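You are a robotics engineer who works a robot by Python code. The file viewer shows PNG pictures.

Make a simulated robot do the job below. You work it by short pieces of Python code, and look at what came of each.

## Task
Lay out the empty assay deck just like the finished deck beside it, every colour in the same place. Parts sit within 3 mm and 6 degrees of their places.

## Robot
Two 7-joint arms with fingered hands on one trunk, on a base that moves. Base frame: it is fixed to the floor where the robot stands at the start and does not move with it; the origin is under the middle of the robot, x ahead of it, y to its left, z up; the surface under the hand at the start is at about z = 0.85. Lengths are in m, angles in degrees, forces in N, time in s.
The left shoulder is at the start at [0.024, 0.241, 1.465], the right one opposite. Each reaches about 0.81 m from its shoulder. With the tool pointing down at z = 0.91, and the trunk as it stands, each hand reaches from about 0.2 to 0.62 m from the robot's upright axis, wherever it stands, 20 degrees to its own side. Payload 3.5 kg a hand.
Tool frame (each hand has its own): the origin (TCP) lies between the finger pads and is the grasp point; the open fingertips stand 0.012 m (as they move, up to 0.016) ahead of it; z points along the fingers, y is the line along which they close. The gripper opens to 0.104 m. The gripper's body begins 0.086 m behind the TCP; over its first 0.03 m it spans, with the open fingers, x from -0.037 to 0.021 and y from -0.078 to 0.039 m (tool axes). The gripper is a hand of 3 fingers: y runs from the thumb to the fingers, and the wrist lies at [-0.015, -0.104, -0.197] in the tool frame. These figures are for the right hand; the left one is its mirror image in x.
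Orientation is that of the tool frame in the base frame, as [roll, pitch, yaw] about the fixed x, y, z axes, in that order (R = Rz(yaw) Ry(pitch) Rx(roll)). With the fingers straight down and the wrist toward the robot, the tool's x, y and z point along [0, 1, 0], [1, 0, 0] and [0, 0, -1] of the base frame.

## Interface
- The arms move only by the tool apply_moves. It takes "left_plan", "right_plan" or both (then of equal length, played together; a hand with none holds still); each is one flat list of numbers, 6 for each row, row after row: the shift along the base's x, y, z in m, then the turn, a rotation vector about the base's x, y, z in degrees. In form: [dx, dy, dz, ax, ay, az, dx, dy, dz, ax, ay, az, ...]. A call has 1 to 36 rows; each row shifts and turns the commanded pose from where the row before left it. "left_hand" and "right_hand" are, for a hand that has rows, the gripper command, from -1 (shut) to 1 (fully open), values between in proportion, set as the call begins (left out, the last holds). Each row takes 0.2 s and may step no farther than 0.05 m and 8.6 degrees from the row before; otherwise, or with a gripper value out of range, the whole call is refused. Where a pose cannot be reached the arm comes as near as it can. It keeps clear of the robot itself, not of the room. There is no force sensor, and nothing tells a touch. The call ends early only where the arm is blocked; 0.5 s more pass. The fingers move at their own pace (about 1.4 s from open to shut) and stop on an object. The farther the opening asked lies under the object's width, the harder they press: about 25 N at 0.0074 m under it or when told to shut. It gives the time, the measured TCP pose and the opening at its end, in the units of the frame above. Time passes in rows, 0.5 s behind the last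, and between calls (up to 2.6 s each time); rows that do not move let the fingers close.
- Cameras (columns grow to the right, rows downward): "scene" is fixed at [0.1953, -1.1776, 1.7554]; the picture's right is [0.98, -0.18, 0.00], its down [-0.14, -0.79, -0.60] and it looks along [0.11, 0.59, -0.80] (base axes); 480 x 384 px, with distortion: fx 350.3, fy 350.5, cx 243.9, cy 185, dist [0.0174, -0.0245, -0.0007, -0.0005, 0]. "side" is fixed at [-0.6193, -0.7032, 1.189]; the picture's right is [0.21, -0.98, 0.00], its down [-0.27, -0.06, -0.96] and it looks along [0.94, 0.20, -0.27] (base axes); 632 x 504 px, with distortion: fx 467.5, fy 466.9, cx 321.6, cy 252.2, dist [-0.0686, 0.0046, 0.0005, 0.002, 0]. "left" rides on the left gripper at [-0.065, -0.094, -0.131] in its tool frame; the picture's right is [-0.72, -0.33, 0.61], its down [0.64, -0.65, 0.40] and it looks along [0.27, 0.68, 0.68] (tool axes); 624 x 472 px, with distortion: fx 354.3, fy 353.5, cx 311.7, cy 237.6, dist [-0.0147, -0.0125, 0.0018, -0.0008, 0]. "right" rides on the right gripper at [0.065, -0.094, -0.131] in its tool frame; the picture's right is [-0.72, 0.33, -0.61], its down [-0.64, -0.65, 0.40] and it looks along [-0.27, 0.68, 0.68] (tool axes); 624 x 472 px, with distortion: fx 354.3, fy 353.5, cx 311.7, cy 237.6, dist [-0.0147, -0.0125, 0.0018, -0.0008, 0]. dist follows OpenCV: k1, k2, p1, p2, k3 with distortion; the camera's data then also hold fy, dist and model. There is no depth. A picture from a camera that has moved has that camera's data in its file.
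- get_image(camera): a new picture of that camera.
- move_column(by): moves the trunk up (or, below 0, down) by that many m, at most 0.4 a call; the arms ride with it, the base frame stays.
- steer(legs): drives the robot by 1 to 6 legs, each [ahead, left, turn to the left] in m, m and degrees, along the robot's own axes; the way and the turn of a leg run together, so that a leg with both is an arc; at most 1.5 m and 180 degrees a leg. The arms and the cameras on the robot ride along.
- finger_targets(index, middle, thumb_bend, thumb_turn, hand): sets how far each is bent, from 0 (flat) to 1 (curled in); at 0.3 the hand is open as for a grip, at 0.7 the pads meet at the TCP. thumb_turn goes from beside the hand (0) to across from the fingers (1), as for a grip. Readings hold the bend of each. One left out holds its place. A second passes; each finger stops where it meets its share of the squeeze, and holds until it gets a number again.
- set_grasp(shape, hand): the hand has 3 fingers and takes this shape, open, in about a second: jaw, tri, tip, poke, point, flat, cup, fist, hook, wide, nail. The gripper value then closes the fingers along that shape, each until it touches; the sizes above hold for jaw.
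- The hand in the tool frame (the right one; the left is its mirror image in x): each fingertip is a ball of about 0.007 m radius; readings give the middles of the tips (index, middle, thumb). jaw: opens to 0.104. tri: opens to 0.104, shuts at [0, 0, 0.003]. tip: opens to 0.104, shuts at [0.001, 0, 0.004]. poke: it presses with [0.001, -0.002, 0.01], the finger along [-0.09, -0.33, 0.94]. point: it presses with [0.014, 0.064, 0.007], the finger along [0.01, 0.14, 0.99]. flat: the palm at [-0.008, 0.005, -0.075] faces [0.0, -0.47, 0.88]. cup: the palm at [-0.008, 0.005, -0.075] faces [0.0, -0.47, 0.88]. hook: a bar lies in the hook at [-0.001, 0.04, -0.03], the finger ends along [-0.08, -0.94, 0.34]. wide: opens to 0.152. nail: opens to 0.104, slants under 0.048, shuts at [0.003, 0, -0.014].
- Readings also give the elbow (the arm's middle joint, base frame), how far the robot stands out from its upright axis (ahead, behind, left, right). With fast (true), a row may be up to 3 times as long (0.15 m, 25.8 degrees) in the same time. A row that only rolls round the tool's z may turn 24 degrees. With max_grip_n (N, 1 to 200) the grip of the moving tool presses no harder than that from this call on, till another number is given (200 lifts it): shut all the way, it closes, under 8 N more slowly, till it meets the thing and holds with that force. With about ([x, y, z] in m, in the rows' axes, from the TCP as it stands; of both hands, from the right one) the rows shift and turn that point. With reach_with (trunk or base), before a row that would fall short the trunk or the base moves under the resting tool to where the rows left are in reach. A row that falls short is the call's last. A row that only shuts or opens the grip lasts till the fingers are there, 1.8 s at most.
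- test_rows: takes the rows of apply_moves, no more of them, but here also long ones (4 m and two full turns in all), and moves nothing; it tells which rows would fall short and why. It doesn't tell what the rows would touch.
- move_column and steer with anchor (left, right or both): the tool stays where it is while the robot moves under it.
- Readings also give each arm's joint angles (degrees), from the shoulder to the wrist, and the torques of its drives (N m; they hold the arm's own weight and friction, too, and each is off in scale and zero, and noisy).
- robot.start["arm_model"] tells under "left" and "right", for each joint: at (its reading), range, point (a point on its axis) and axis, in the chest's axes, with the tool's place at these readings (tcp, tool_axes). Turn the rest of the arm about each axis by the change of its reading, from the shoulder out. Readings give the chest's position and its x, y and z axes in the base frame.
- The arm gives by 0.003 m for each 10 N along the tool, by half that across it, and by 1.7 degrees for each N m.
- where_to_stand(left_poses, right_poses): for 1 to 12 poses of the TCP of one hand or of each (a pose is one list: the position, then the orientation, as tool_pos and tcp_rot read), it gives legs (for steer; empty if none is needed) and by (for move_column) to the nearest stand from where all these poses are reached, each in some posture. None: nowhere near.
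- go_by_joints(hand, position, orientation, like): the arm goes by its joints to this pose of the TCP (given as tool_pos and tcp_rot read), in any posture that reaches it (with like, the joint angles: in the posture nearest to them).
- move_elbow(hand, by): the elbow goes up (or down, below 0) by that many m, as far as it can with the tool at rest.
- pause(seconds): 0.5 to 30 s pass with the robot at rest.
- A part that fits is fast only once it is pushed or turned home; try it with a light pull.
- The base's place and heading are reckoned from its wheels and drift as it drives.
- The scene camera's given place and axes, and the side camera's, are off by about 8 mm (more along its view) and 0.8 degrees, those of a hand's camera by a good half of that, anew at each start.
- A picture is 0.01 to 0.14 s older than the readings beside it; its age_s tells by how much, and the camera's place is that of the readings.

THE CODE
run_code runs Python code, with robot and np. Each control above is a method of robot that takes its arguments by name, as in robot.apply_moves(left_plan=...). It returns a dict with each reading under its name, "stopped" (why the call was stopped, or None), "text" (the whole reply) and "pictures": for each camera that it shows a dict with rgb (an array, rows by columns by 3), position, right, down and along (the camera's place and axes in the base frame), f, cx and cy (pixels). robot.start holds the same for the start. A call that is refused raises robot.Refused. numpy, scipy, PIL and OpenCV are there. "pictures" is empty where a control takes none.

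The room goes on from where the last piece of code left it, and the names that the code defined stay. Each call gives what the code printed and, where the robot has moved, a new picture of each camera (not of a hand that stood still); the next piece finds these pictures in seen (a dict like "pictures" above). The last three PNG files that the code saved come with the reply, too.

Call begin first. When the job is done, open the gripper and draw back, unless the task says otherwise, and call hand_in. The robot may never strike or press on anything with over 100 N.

Request:
begin()

```text
The code runs in /workdir/runs/start0.
time_s: 0.0
left_tool_pos: [0.3442, -0.0438, 1.1012]
left_tcp_rot: [180.0, 0.0, 90.0]
left_grip_width: 0.1036
left_shape: jaw
left_bend: [0.3, 0.3, 0.3, 0.97]
left_fingertips: [[-0.0059, 0.0582, 0.0033], [0.0109, 0.059, 0.0041], [-0.0003, -0.0588, 0.0008]]
left_joint angles: [15.4, -4.6, -56.5, 109.3, -21.2, -99.5, 50.2]
left_joint torques: [6.75, -5.99, 1.07, 4.73, -0.55, 0.28, -0.05]
left_elbow: [0.1142, 0.1922, 1.1814]
right_tool_pos: [0.3242, -0.465, 1.1683]
right_tcp_rot: [180.0, -0.1, 90.0]
right_grip_width: 0.1038
right_shape: jaw
right_bend: [0.3, 0.3, 0.3, 0.97]
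right_fingertips: [[0.0064, 0.0584, 0.003], [-0.0114, 0.0589, 0.004], [-0.0001, -0.0588, 0.0024]]
right_joint angles: [-1.8, 117.3, -43.8, 123.6, 14.4, -13.1, 95.3]
right_joint torques: [4.49, 9.43, 2.55, -1.02, -0.05, 0.02, 0.11]
right_elbow: [0.0504, -0.5162, 1.5868]
trunk travel left (down, up): [-0.559, 0.195]
robot x, y, heading: [-0.0028, 0.0005, 0.2]
stands out: [0.42, 0.24, 0.3, 0.584]
chest position: [0.0037, 0.0004, 1.4648]
chest axes: [[0.9999, 0.0, -0.0105], [0.0, 1.0, 0.0], [0.0105, 0.0, 0.9999]]
at 0 s; pictures: scene, right, left, side
```

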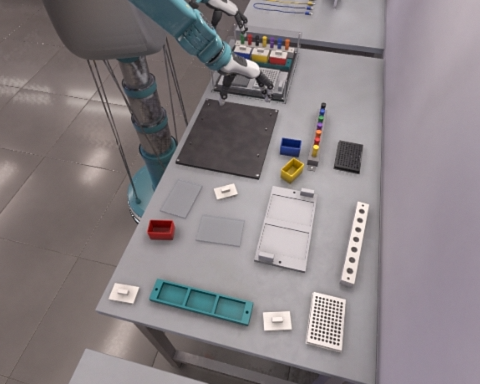

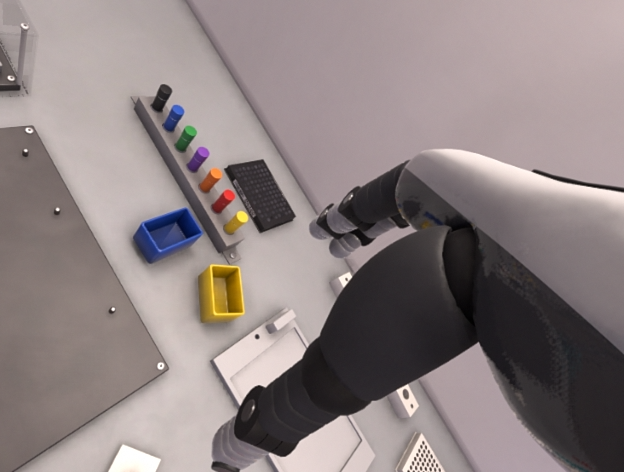

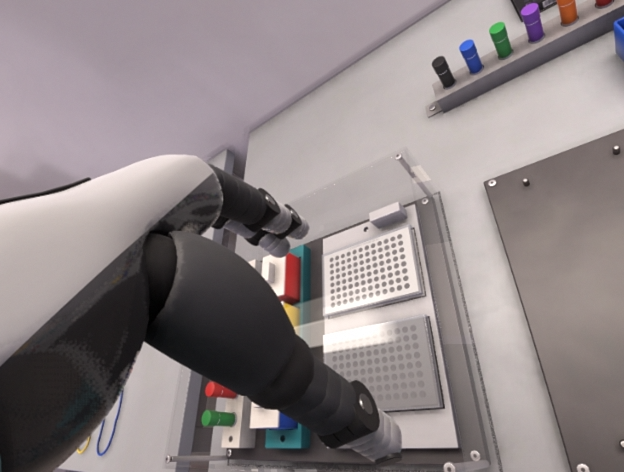

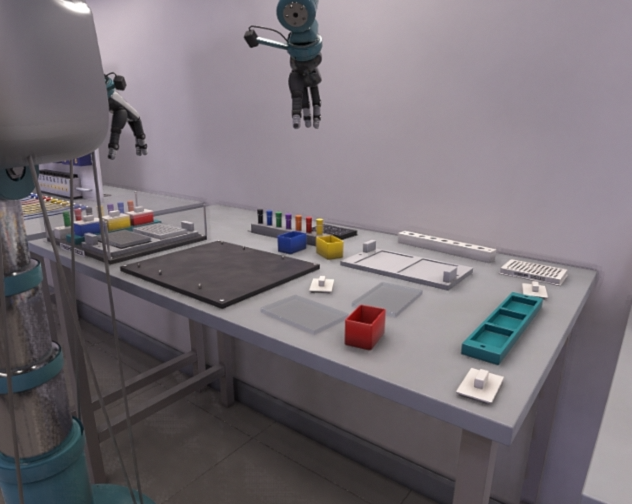

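```python
import cv2, json, os
from PIL import Image
print(robot.start.keys())
for k,v in robot.start.items():
    if k not in ('pictures','text'): print(k, v)
for k,p in robot.start['pictures'].items():
    print(k, {a:(b if a!='rgb' else b.shape) for a,b in p.items()})
def save(name, rgb, s=2, box=None):
    im = Image.fromarray(np.asarray(rgb).astype(np.uint8))
    if box: im = im.crop(box)
    im = im.resize((int(im.width*s), int(im.height*s)), Image.LANCZOS)
    im.save(name)
P=robot.start['pictures']
save('a.png',P['scene']['rgb'],4,(90,0,400,384))
save('b.png',P['side']['rgb'],3,(0,150,632,450))
save('c.png',P['left']['rgb'],2.4)
print(os.listdir('.'))
```

```text
dict_keys(['stopped', 'text', 'time_s', 'left_tool_pos', 'left_tcp_rot', 'left_grip_width', 'left_shape', 'left_bend', 'left_fingertips', 'left_joint angles', 'left_joint torques', 'left_elbow', 'right_tool_pos', 'right_tcp_rot', 'right_grip_width', 'right_shape', 'right_bend', 'right_fingertips', 'right_joint angles', 'right_joint torques', 'right_elbow', 'trunk travel left (down, up)', 'robot x, y, heading', 'stands out', 'chest position', 'chest axes', 'pictures', 'arm_model'])
stopped None
time_s 0.0
left_tool_pos [0.3442, -0.0438, 1.1012]
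left_tcp_rot [180.0, 0.0, 90.0]
left_grip_width 0.1036
left_shape jaw
left_bend [0.3, 0.3, 0.3, 0.97]
left_fingertips [[-0.0059, 0.0582, 0.0033], [0.0109, 0.059, 0.0041], [-0.0003, -0.0588, 0.0008]]
left_joint angles [15.4, -4.6, -56.5, 109.3, -21.2, -99.5, 50.2]
left_joint torques [6.75, -5.99, 1.07, 4.73, -0.55, 0.28, -0.05]
left_elbow [0.1142, 0.1922, 1.1814]
right_tool_pos [0.3242, -0.465, 1.1683]
right_tcp_rot [180.0, -0.1, 90.0]
right_grip_width 0.1038
right_shape jaw
right_bend [0.3, 0.3, 0.3, 0.97]
right_fingertips [[0.0064, 0.0584, 0.003], [-0.0114, 0.0589, 0.004], [-0.0001, -0.0588, 0.0024]]
right_joint angles [-1.8, 117.3, -43.8, 123.6, 14.4, -13.1, 95.3]
right_joint torques [4.49, 9.43, 2.55, -1.02, -0.05, 0.02, 0.11]
right_elbow [0.0504, -0.5162, 1.5868]
trunk travel left (down, up) [-0.559, 0.195]
robot x, y, heading [-0.0028, 0.0005, 0.2]
stands out [0.42, 0.24, 0.3, 0.584]
chest position [0.0037, 0.0004, 1.4648]
chest axes [[0.9999, 0.0, -0.0105], [0.0, 1.0, 0.0], [0.0105, 0.0, 0.9999]]
arm_model {'left': {'at': [15.37, -4.61, -56.49, 109.26, -21.2, -99.55, 50.24], 'range': [[-66.0, 170.0], [-23.0, 147.0], [-147.0, 147.0], [2.0, 144.0], [-164.0, 164.0], [-115.0, 115.0], [-172.0, 172.0]], 'point': [[0.02, 0.1735, 0.0], [0.02, 0.2405, 0.0], [0.0439, 0.2332, -0.087], [0.1145, 0.1924, -0.2838], [0.162, 0.1148, -0.2619], [0.2375, -0.0287, -0.1642], [0.271, -0.0287, -0.2077]], 'axis': [[0.0, -1.0, 0.0], [0.9642, 0.0, 0.265], [-0.2642, 0.0804, 0.9611], [-0.8158, -0.5502, -0.1782], [-0.3986, 0.7581, -0.5162], [-0.609, -0.6396, -0.469], [-0.6101, -0.0001, 0.7923]], 'slides': [False, False, False, False, False, False, False], 'tcp': [0.344, -0.0438, -0.3603], 'tool_axes': [[0.0, 1.0, 0.0001], [0.9999, 0.0, 0.0105], [0.0105, 0.0001, -0.9999]]}, 'right': {'at': [-1.8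, 117.32, -43.75, 123.57, 14.41, -13.1, 95.35], 'range': [[-66.0, 170.0], [-23.0, 147.0], [-147.0, 147.0], [2.0, 144.0], [-164.0, 164.0], [-115.0, 115.0], [-172.0, 172.0]], 'point': [[0.02, -0.1735, 0.0], [0.02, -0.2405, 0.0], [0.0213, -0.3209, 0.0415], [0.0445, -0.5176, 0.1201], [0.1075, -0.5237, 0.0511], [0.2168, -0.4807, -0.0974], [0.2504, -0.4807, -0.141]], 'axis': [[0.0, -1.0, 0.0], [-0.9995, 0.0, 0.0314], [0.0144, -0.8885, 0.4587], [0.7114, 0.3315, 0.6197], [0.5775, 0.2269, -0.7842], [0.7887, 0.0933, 0.6077], [0.6103, 0.0012, -0.7922]], 'slides': [False, False, False, False, False, False, False], 'tcp': [0.3233, -0.4654, -0.2935], 'tool_axes': [[-0.0008, 1.0, 0.0009], [0.9999, 0.0008, 0.0106], [0.0106, 0.0009, -0.9999]]}}
scene {'position': array([ 0.1953, -1.1776,  1.7554]), 'right': array([ 0.9838, -0.1795,  0.    ]), 'down': array([-0.1433, -0.7855, -0.602 ]), 'along': array([ 0.1081,  0.5922, -0.7985]), 'f': 350.3, 'cx': 243.9, 'cy': 185.0, 'fy': 350.5, 'dist': array([ 0.0174, -0.0245, -0.0007, -0.0005,  0.    ]), 'model': 'radial', 'age_s': 0.074, 'rgb': (384, 480, 3)}
right {'position': array([ 0.2314, -0.3997,  1.2994]), 'right': array([ 0.3266, -0.7206,  0.6115]), 'down': array([-0.6521, -0.6401, -0.4061]), 'along': array([ 0.6841, -0.2662, -0.6791]), 'f': 354.3, 'cx': 311.7, 'cy': 237.6, 'fy': 353.5, 'dist': array([-0.0147, -0.0125,  0.0018, -0.0008,  0.    ]), 'model': 'radial', 'age_s': 0.033, 'rgb': (472, 624, 3)}
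left {'position': array([ 0.2503, -0.1082,  1.2308]), 'right': array([-0.3257, -0.7197, -0.6131]), 'down': array([-0.6521,  0.6405, -0.4056]), 'along': array([ 0.6846,  0.2677, -0.678 ]), 'f': 354.3, 'cx': 311.7, 'cy': 237.6, 'fy': 353.5, 'dist': array([-0.0147, -0.0125,  0.0018, -0.0008,  0.    ]), 'model': 'radial', 'age_s': 0.032, 'rgb': (472, 624, 3)}
side {'position': array([-0.6193, -0.7032,  1.189 ]), 'right': array([ 0.2107, -0.9775,  0.    ]), 'down': array([-0.2686, -0.0579, -0.9615]), 'along': array([ 0.9399,  0.2026, -0.2748]), 'f': 467.5, 'cx': 321.6, 'cy': 252.2, 'fy': 466.9, 'dist': array([-0.0686,  0.0046,  0.0005,  0.002 ,  0.    ]), 'model': 'radial', 'age_s': 0.071, 'rgb': (504, 632, 3)}
['now.json', '.link', '.new', 'a.png', '.mark', 'c.png', '.shown', 'printed.txt', 'pics', 'b.png']
at 0 s; pictures: a.png, b.png, c.png
```

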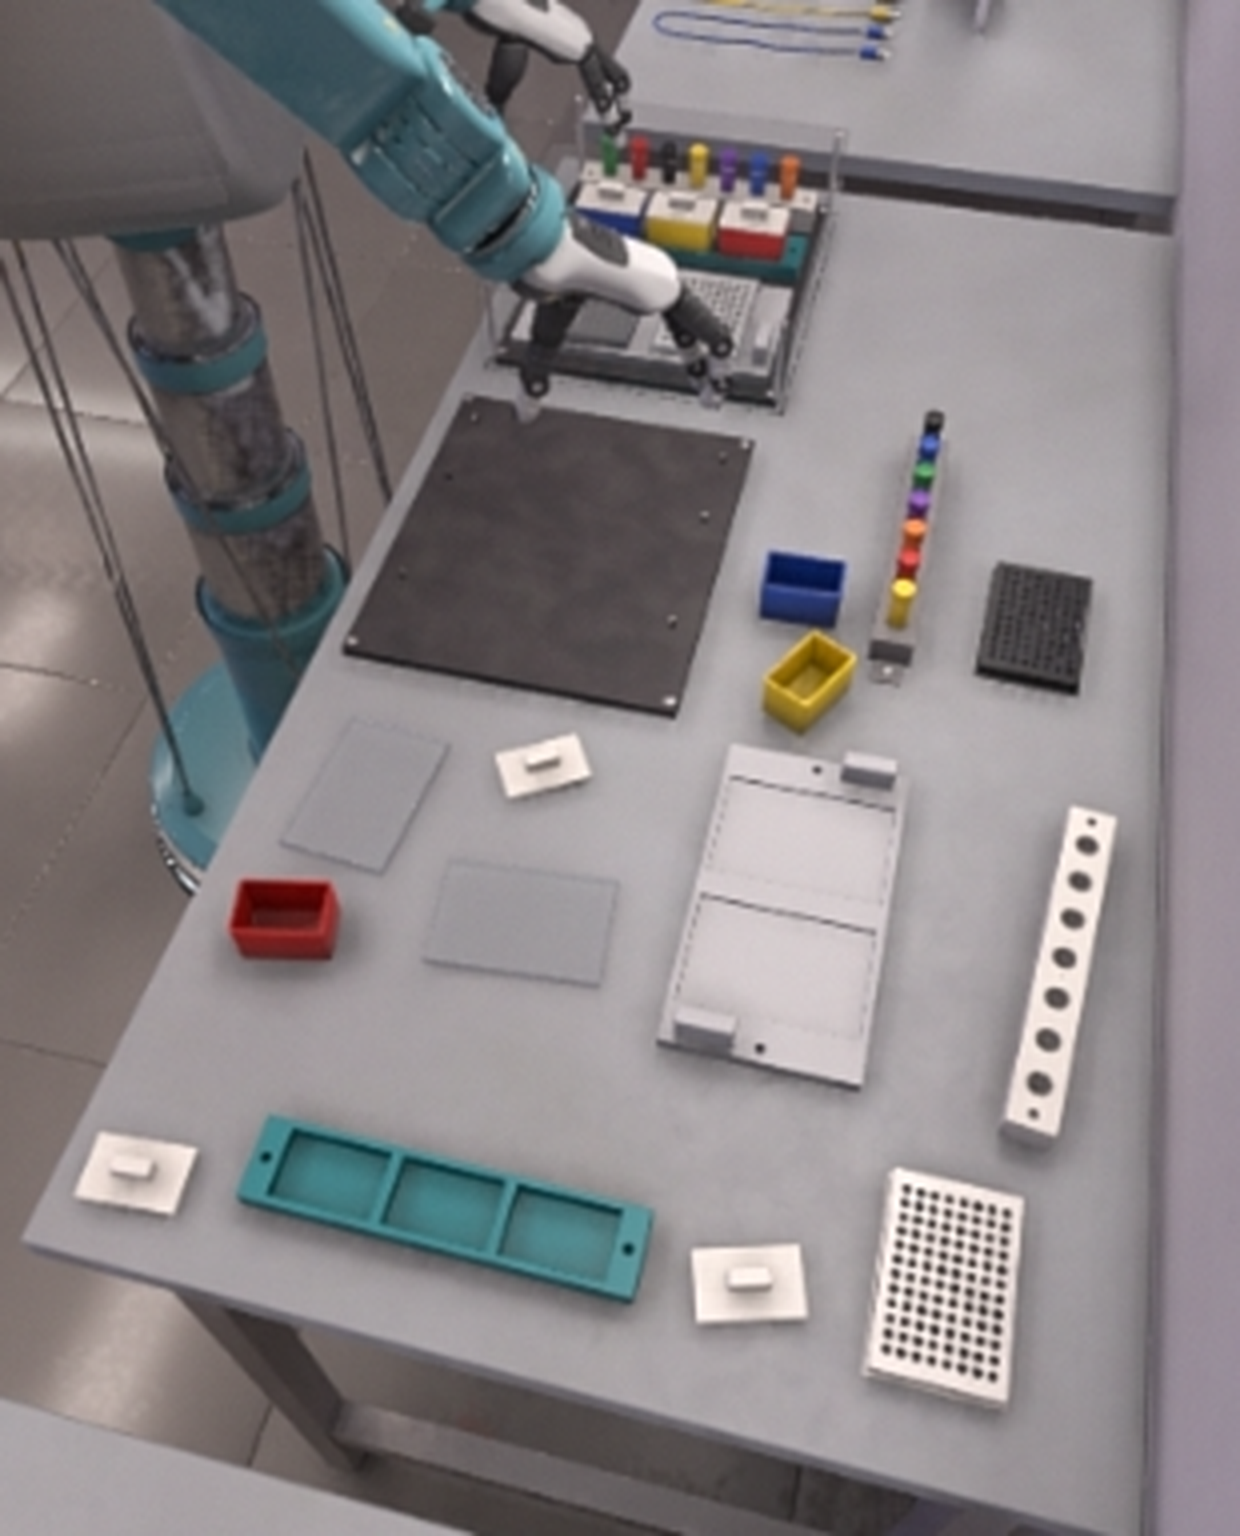

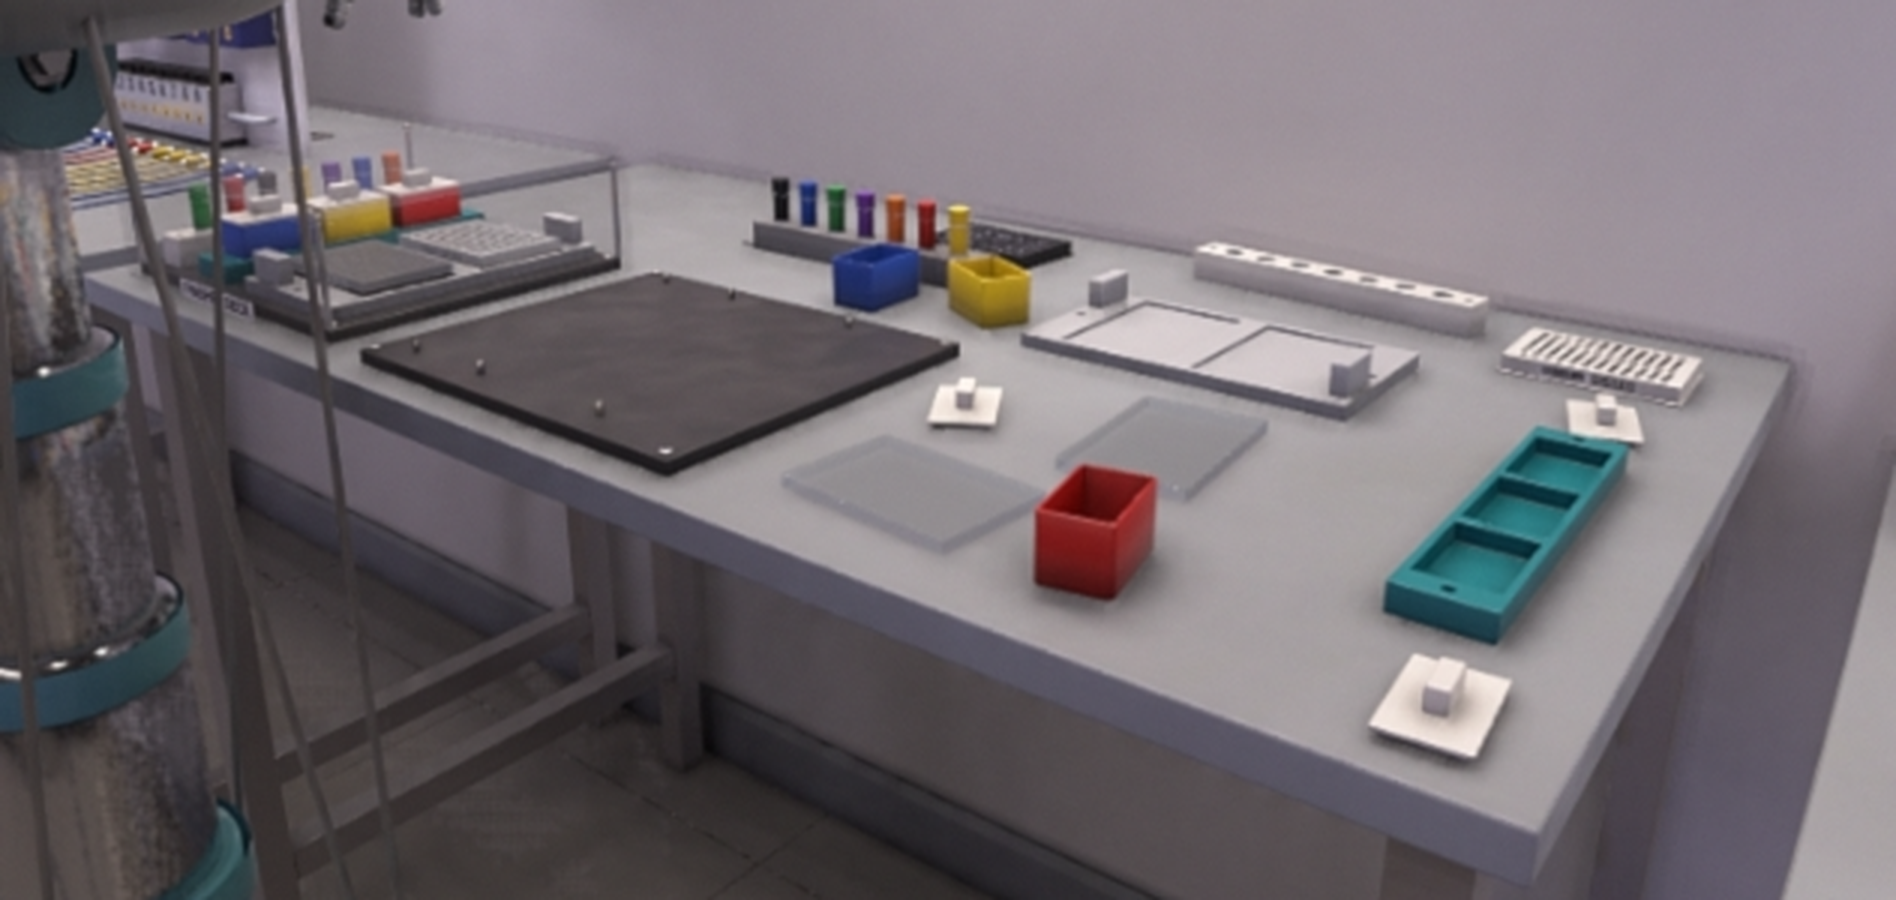

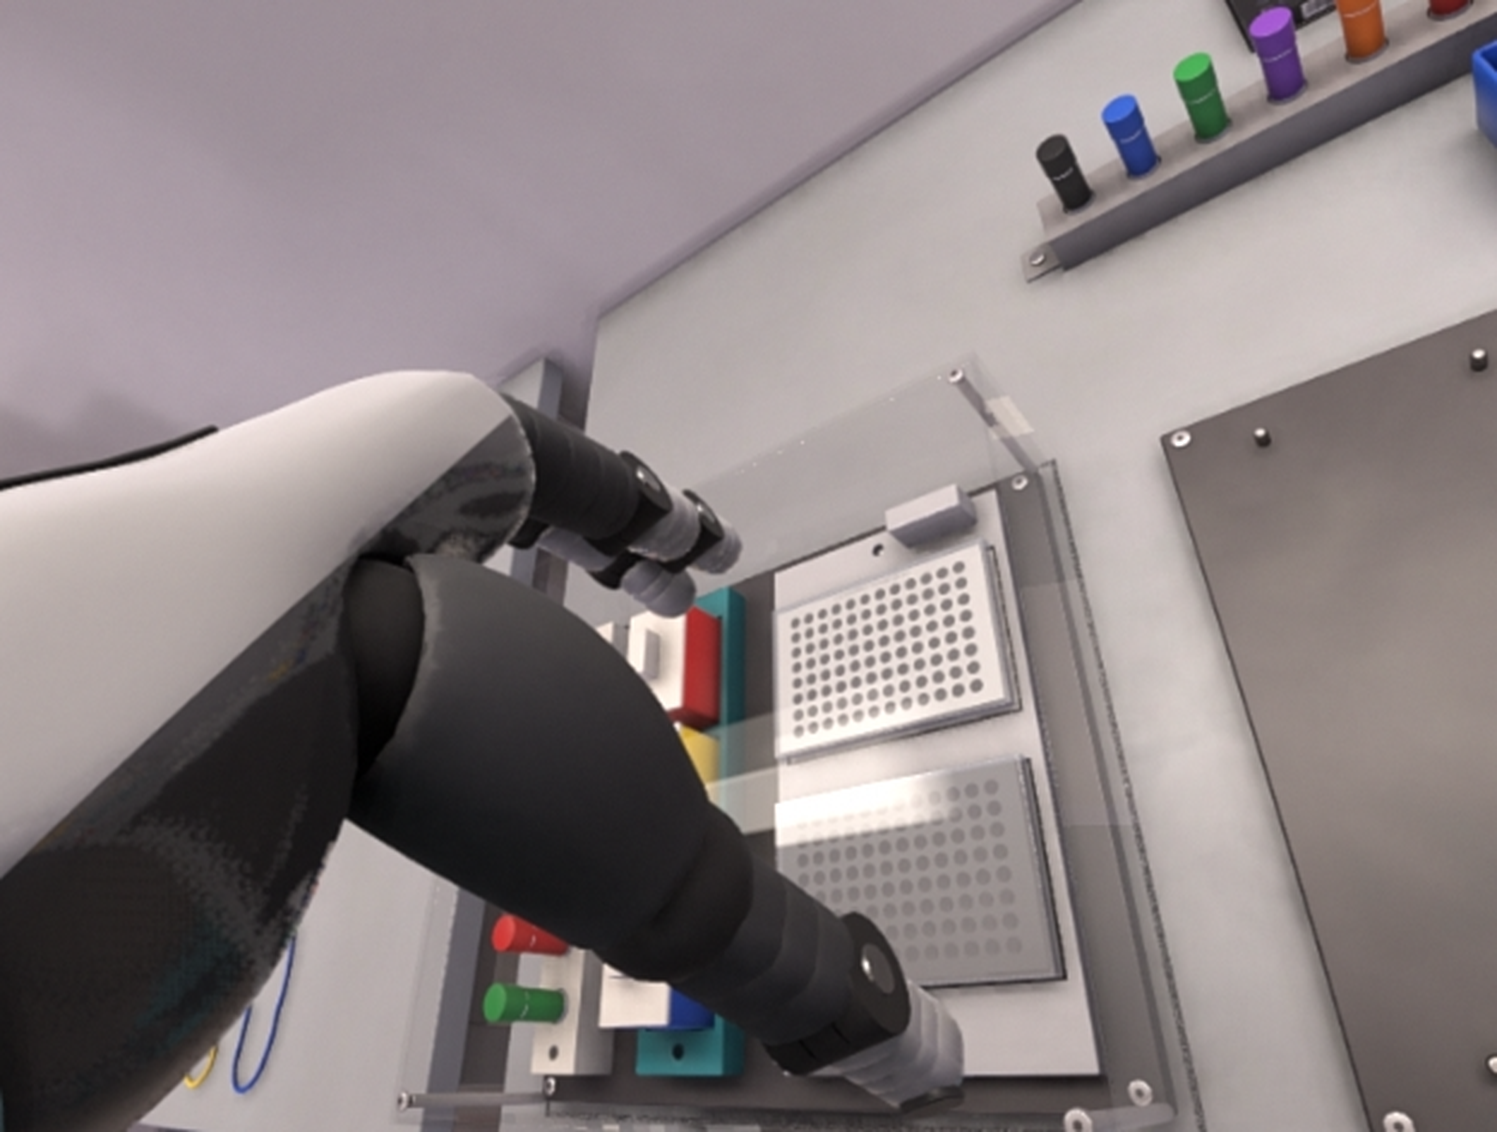

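```python
import time
from scipy.spatial.transform import Rotation as Rot
from PIL import ImageDraw
def camR(p): return np.stack([p['right'],p['down'],p['along']],1)
def Kof(p): return np.array([[p['f'],0,p['cx']],[0,p['fy'],p['cy']],[0,0,1.]])
def proj(p,X):
    X=np.asarray(X,float); sh=X.shape[:-1]
    c=(X.reshape(-1,3)-p['position'])@camR(p)
    z=np.maximum(c[:,2],1e-6); x=c[:,0]/z; y=c[:,1]/z
    k1,k2,p1,p2,k3=p['dist']; r2=x*x+y*y
    rad=1+k1*r2+k2*r2*r2+k3*r2**3
    xd=x*rad+2*p1*x*y+p2*(r2+2*x*x); yd=y*rad+p1*(r2+2*y*y)+2*p2*x*y
    uv=np.stack([p['f']*xd+p['cx'],p['fy']*yd+p['cy']],1)
    uv[(r2>2.0)|(c[:,2]<=0)]=-1e4
    return uv.reshape(sh+(2,))
def ray(p,uv):
    uv=np.asarray(uv,float).reshape(-1,1,2)
    n=cv2.undistortPointsIter(uv,Kof(p),np.asarray(p['dist'],float),None,None,(3,50,1e-9)).reshape(-1,2)
    d=np.c_[n,np.ones(len(n))]@camR(p).T
    return d/np.linalg.norm(d,axis=1,keepdims=True)
def onz(p,uv,z):
    d=ray(p,uv); t=(z-p['position'][2])/d[:,2]
    return (p['position']+d*t[:,None]).squeeze()
def tri(obs):
    A=np.zeros((3,3));b=np.zeros(3)
    for p,uv in obs:
        d=ray(p,uv)[0]; M=np.eye(3)-np.outer(d,d); A+=M; b+=M@p['position']
    X=np.linalg.solve(A,b)
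    return X,[np.round(proj(p,X)-np.array(uv),1).tolist() for p,uv in obs]
def ortho(p,z,xr,yr,res=0.001):
    # picture: up = +x, left = +y
    xs=np.arange(xr[1],xr[0],-res); ys=np.arange(yr[1],yr[0],-res)
    G=np.stack(np.broadcast_arrays(xs[:,None],ys[None,:],z),-1)
    uv=proj(p,G).astype(np.float32)
    return cv2.remap(np.asarray(p['rgb']),uv[...,0],uv[...,1],cv2.INTER_CUBIC)
def grid(img,xr,yr,res,step=0.05,col=(255,255,0),full=True):
    im=Image.fromarray(img); d=ImageDraw.Draw(im,'RGBA')
    for x in np.arange(np.ceil(xr[0]/step)*step,xr[1],step):
        v=(xr[1]-x)/res; d.line([(0,v),(im.width if full else 10,v)],fill=col+(80 if full else 255,)); d.text((2,v),f'{x:.3f}',fill=col)
    for y in np.arange(np.ceil(yr[0]/step)*step,yr[1],step):
        u=(yr[1]-y)/res; d.line([(u,0),(u,im.height if full else 10)],fill=col+(80 if full else 255,)); d.text((u+2,2),f'{y:.3f}',fill=col)
    return im
xr=(0.1,0.9);yr=(-1.15,0.35)
grid(ortho(P['scene'],0.85,xr,yr,0.001),xr,yr,0.001).save('a.png')
grid(ortho(P['side'],0.85,xr,yr,0.001),xr,yr,0.001).save('b.png')
```

```text
at 0 s; pictures: a.png, b.png
```

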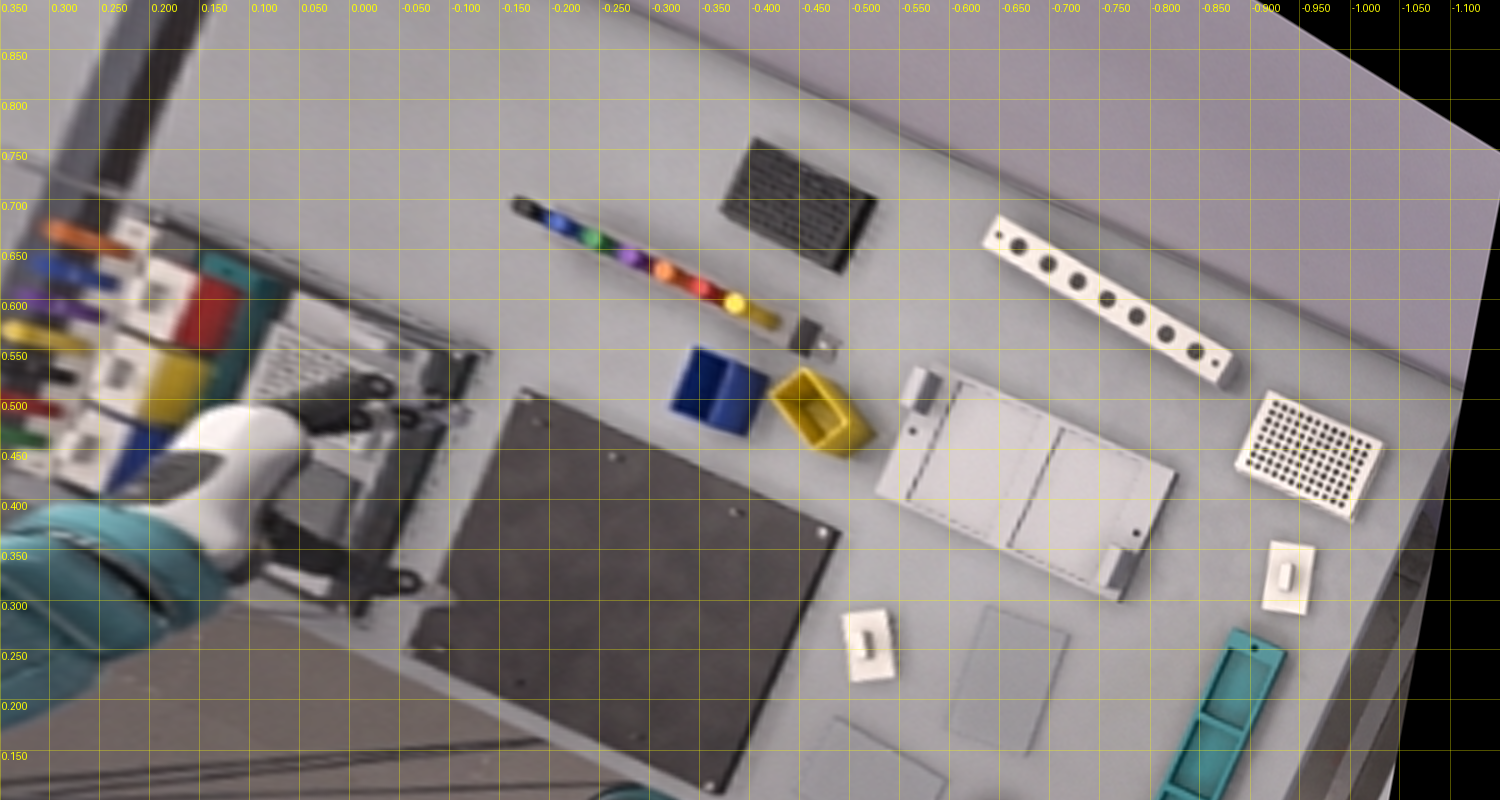

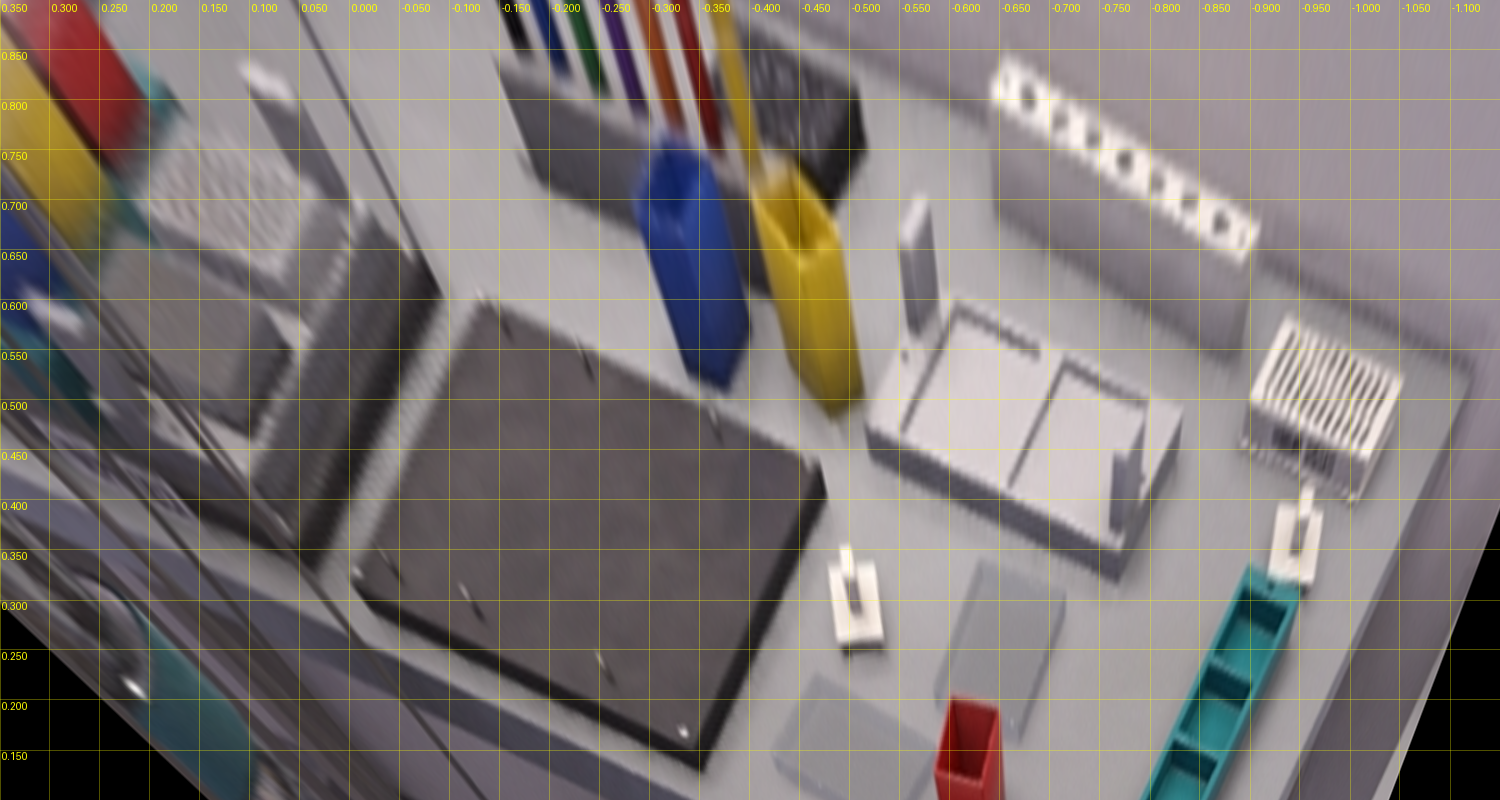

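```python
import pickle
S={k:v for k,v in robot.start.items()}
def upd(r):
    for k,v in r.items():
        if k!='pictures': S[k]=v
    if r.get('stopped'): print('STOPPED:',r['stopped'])
    return r
def pos(h): return np.array(S[h+'_tool_pos'],float)
def rot(h): return Rot.from_euler('xyz',S[h+'_tcp_rot'],degrees=True)
def Rz(a): return Rot.from_euler('z',a,degrees=True)
def Rx(a): return Rot.from_euler('x',a,degrees=True)
def Ry(a): return Rot.from_euler('y',a,degrees=True)
def down(yaw): # yaw = direction of tool y (thumb->fingers) in base frame
    return Rot.from_euler('xyz',[180,0,90+yaw],degrees=True)
def eul(R): return np.round(R.as_euler('xyz',degrees=True),2).tolist()
def rows_between(p0,R0,p1,R1,step=0.035,astep=7.0,n=None):
    d=np.asarray(p1)-p0; rv=(R1*R0.inv()).as_rotvec(degrees=True)
    if n is None: n=max(1,int(np.ceil(max(np.linalg.norm(d)/step,np.linalg.norm(rv)/astep))))
    return [np.r_[d/n,rv/n] for i in range(n)]
def flat(rows): return [float(x) for r in rows for x in r]
for uvs in [[('scene',(90+352/4,641/4)),('side',(665/3,150+451/3))],[('scene',(90+670/4,701/4)),('side',(941/3,150+344/3))],[('scene',(90+746/4,443/4)),('left',(1181/2.4,439/2.4)),('right',(29,130))]]:
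    print(tri([(P[c],np.array(u)-0.4) for c,u in uvs]))
xr=(-0.25,0.85);yr=(-1.15,0.35)
grid(ortho(P['scene'],0.856,xr,yr,0.001),xr,yr,0.001).save('a.png')
r=robot.test_rows(left_plan=[0.05,0.1,0,0,0,-23.5]); print(r['text'])
print(robot.where_to_stand(right_poses=[[0.6,-0.76,0.87]+eul(down(-23.5))])['text'])
print(robot.where_to_stand(right_poses=[[0.69,-0.45,0.86]+eul(down(-23.5))])['text'])
```

```text
(array([ 0.1148267 , -0.36432223,  0.86737269]), [[-0.5, -2.4], [3.4, 3.0]])
(array([ 0.36607193, -0.47693157,  0.86690725]), [[-0.3, -2.1], [2.4, 2.0]])
(array([ 0.4964761 , -0.18577163,  0.8611677 ]), [[-1.1, -0.0], [-1.3, 2.1], [6.0, -0.1]])
every row is in reach
left fingertips at the last pose, as now bent (base frame): [[0.445, 0.028, 1.098], [0.452, 0.043, 1.097], [0.34, 0.08, 1.099]]
legs: [[0.0, -0.225, 0.0], [0.0, 0.0, 15.0]]
by: -0.3
legs: [[0.075, -0.075, 0.0]]
by: -0.3
at 0 s; pictures: scene, side, a.png
```

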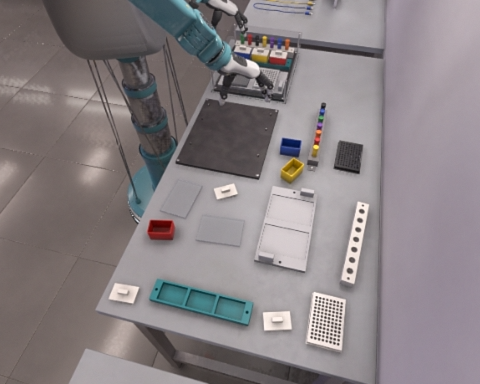

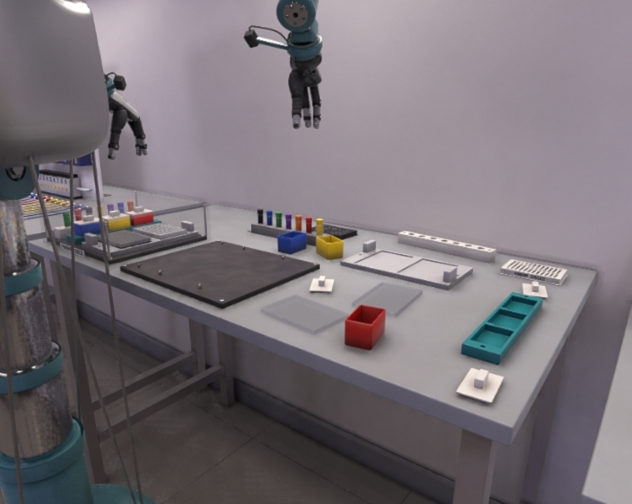

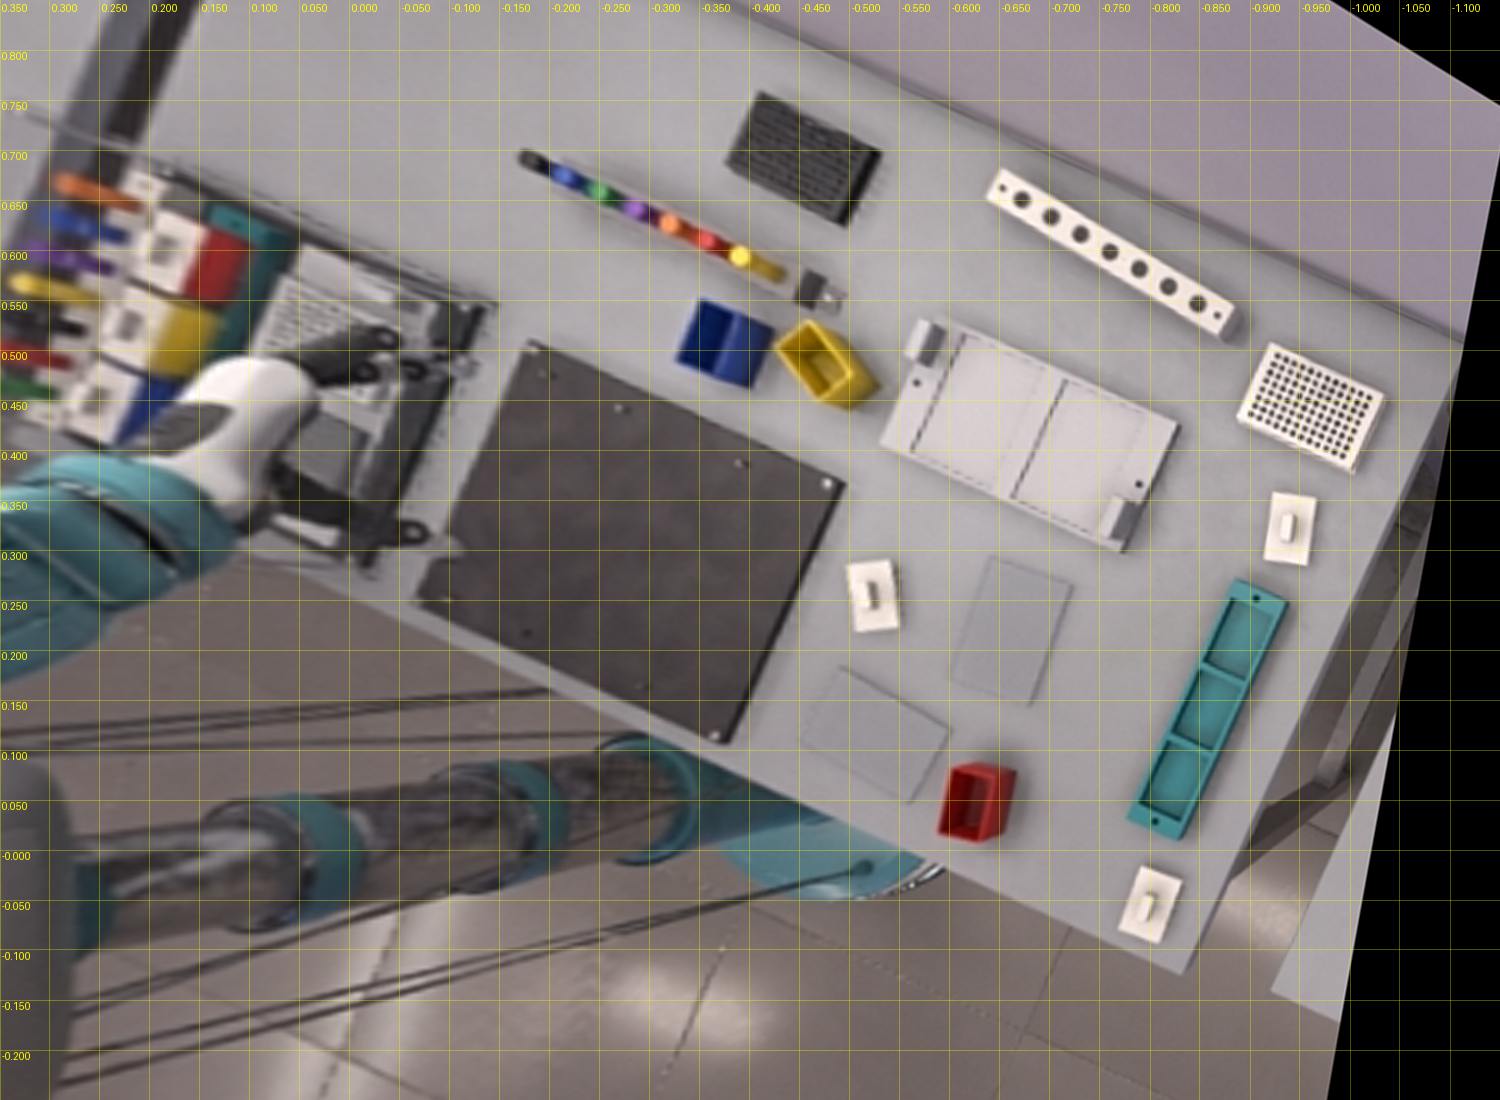

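```python
A0=-23.3
def T2B(u,v,z=None):
    a=np.radians(A0); p=[np.cos(a)*u-np.sin(a)*v,np.sin(a)*u+np.cos(a)*v]
    return np.array(p if z is None else p+[z])
def B2T(p):
    a=np.radians(A0); p=np.asarray(p,float); q=p.copy()
    q[...,0]=np.cos(a)*p[...,0]+np.sin(a)*p[...,1]; q[...,1]=-np.sin(a)*p[...,0]+np.cos(a)*p[...,1]
    return q
SH=[]   # all shots
EPOCH=0
def shot(h):
    r=robot.get_image(camera=h); upd(r); p=dict(r['pictures'][h]); p['cam']=h; p['epoch']=EPOCH
    if h in('left','right'):
        p['tp']=pos(h); p['tR']=rot(h); p['q']=S[h+'_joint angles']
    p['base']=S['robot x, y, heading']; p['chest']=S['chest position']; p['id']=len(SH)
    SH.append(p); return p
def plan_to(h,p1,R1,step=0.035,astep=7.0,n=None):
    return rows_between(pos(h),rot(h),p1,R1 if R1 is not None else rot(h),step,astep,n)
def test(h,p1,R1=None):
    rows=plan_to(h,p1,R1,n=8)
    return robot.test_rows(**{h+'_plan':flat(rows)})['text']
def goto(h,p1,R1=None,g=None,step=0.035,astep=7.0,quiet=False,**kw):
    if R1 is None: R1=rot(h)
    rows=plan_to(h,p1,R1,step,astep)
    for i in range(0,len(rows),36):
        a={h+'_plan':flat(rows[i:i+36])}
        if g is not None: a[h+'_hand']=g
        r=upd(robot.apply_moves(**a,**kw))
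        if r['stopped']: break
    e=(pos(h)-p1)*1000; ea=(rot(h)*R1.inv()).as_rotvec(degrees=True)
    if not quiet or np.linalg.norm(e)>3: print(h,'err mm',np.round(e,1),'deg',np.round(ea,2),'w',S[h+'_grip_width'])
    return r
p=shot('left'); print({k:v for k,v in p.items() if k!='rgb'})
R1=down(-10)*Rx(20)
print(eul(R1), R1.apply([0,0,1]), R1.apply([0.27,0.68,0.68]))
print(test('left',T2B(0.30,0.34,1.12),R1))
```

```text
{'position': array([ 0.2503, -0.1082,  1.2308]), 'right': array([-0.3257, -0.7197, -0.6131]), 'down': array([-0.6521,  0.6405, -0.4056]), 'along': array([ 0.6846,  0.2677, -0.678 ]), 'f': 354.3, 'cx': 311.7, 'cy': 237.6, 'fy': 353.5, 'dist': array([-0.0147, -0.0125,  0.0018, -0.0008,  0.    ]), 'model': 'radial', 'age_s': 0.032, 'cam': 'left', 'epoch': 0, 'tp': array([ 0.3442, -0.0438,  1.1012]), 'tR': Rotation.from_matrix(array([[ 2.22044605e-16,  1.00000000e+00,  1.22464680e-16],
                            [ 1.00000000e+00, -2.22044605e-16, -2.46519033e-32],
                            [ 0.00000000e+00,  1.22464680e-16, -1.00000000e+00]])), 'q': [15.4, -4.6, -56.5, 109.3, -21.2, -99.5, 50.2], 'base': [-0.0028, 0.0005, 0.2], 'chest': [0.0037, 0.0004, 1.4648], 'id': 0}
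[-160.0, 0.0, 80.0] [-0.33682409  0.05939117 -0.93969262] [ 0.4471279   0.19532447 -0.87156468]
every row is in reach
left fingertips at the last pose, as now bent (base frame): [[0.461, 0.179, 1.098], [0.465, 0.195, 1.096], [0.354, 0.204, 1.139]]
at 0 s; pictures: scene, side
```

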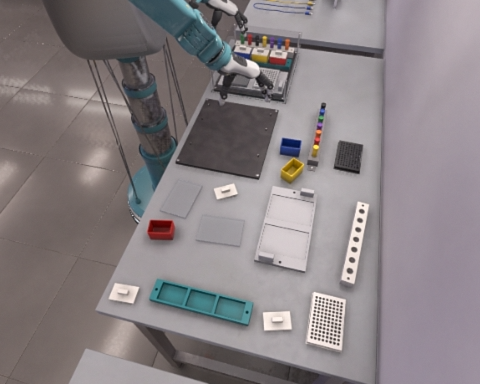

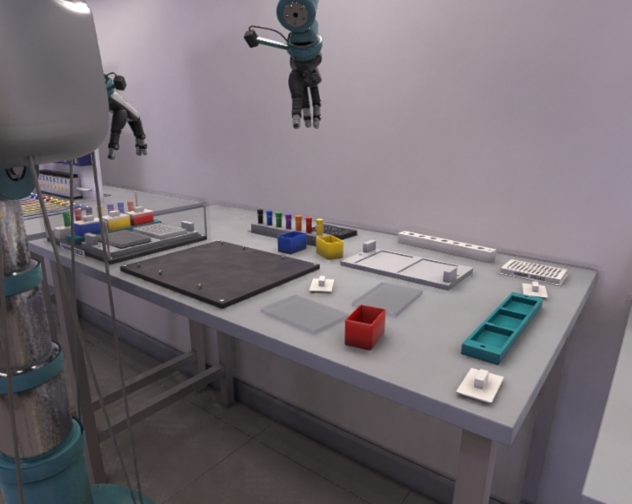

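```python
r=goto('left',T2B(0.30,0.36,1.12),down(-23)*Rx(20))
print(r['text'])
p=shot('left'); save('a.png',p['rgb'],2.4)
```

```text
left err mm [-1.1 -0.4  0.2] deg [-0.37  0.16  0.  ] w 0.1037
time_s: 2.1
left_tool_pos: [0.4168, 0.2116, 1.1202]
left_tcp_rot: [-160.0, 0.4, 67.0]
left_grip_width: 0.1037
left_shape: jaw
left_bend: [0.3, 0.3, 0.3, 0.97]
left_fingertips: [[-0.0059, 0.0582, 0.0033], [0.0109, 0.059, 0.0041], [-0.0003, -0.0588, 0.0008]]
left_joint angles: [29.1, 29.5, -28.0, 107.1, 38.6, -99.0, 12.4]
left_joint torques: [10.19, 1.86, 3.64, 3.87, -0.26, 0.11, -0.04]
left_elbow: [0.1735, 0.3776, 1.2396]
right_tool_pos: [0.3244, -0.4648, 1.1683]
right_tcp_rot: [180.0, -0.1, 90.0]
right_grip_width: 0.1038
right_shape: jaw
right_bend: [0.3, 0.3, 0.3, 0.97]
right_fingertips: [[0.0064, 0.0584, 0.003], [-0.0114, 0.0589, 0.004], [-0.0001, -0.0588, 0.0024]]
right_joint angles: [-1.8, 117.4, -43.8, 123.6, 14.4, -13.1, 95.4]
right_joint torques: [4.04, 9.5, 2.92, -0.56, -0.05, 0.01, 0.04]
right_elbow: [0.0499, -0.5169, 1.5853]
left joints allow a turn about the tool's z of: [120.0, -40.0]
trunk travel left (down, up): [-0.559, 0.195]
robot x, y, heading: [-0.0028, 0.0005, 0.2]
stands out: [0.503, 0.24, 0.451, 0.584]
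chest position: [0.0038, 0.0006, 1.4645]
chest axes: [[0.9999, 0.0, -0.0106], [0.0, 1.0, -0.0001], [0.0106, 0.0001, 0.9999]]
at 2 s; pictures: scene, left, side, a.png
```

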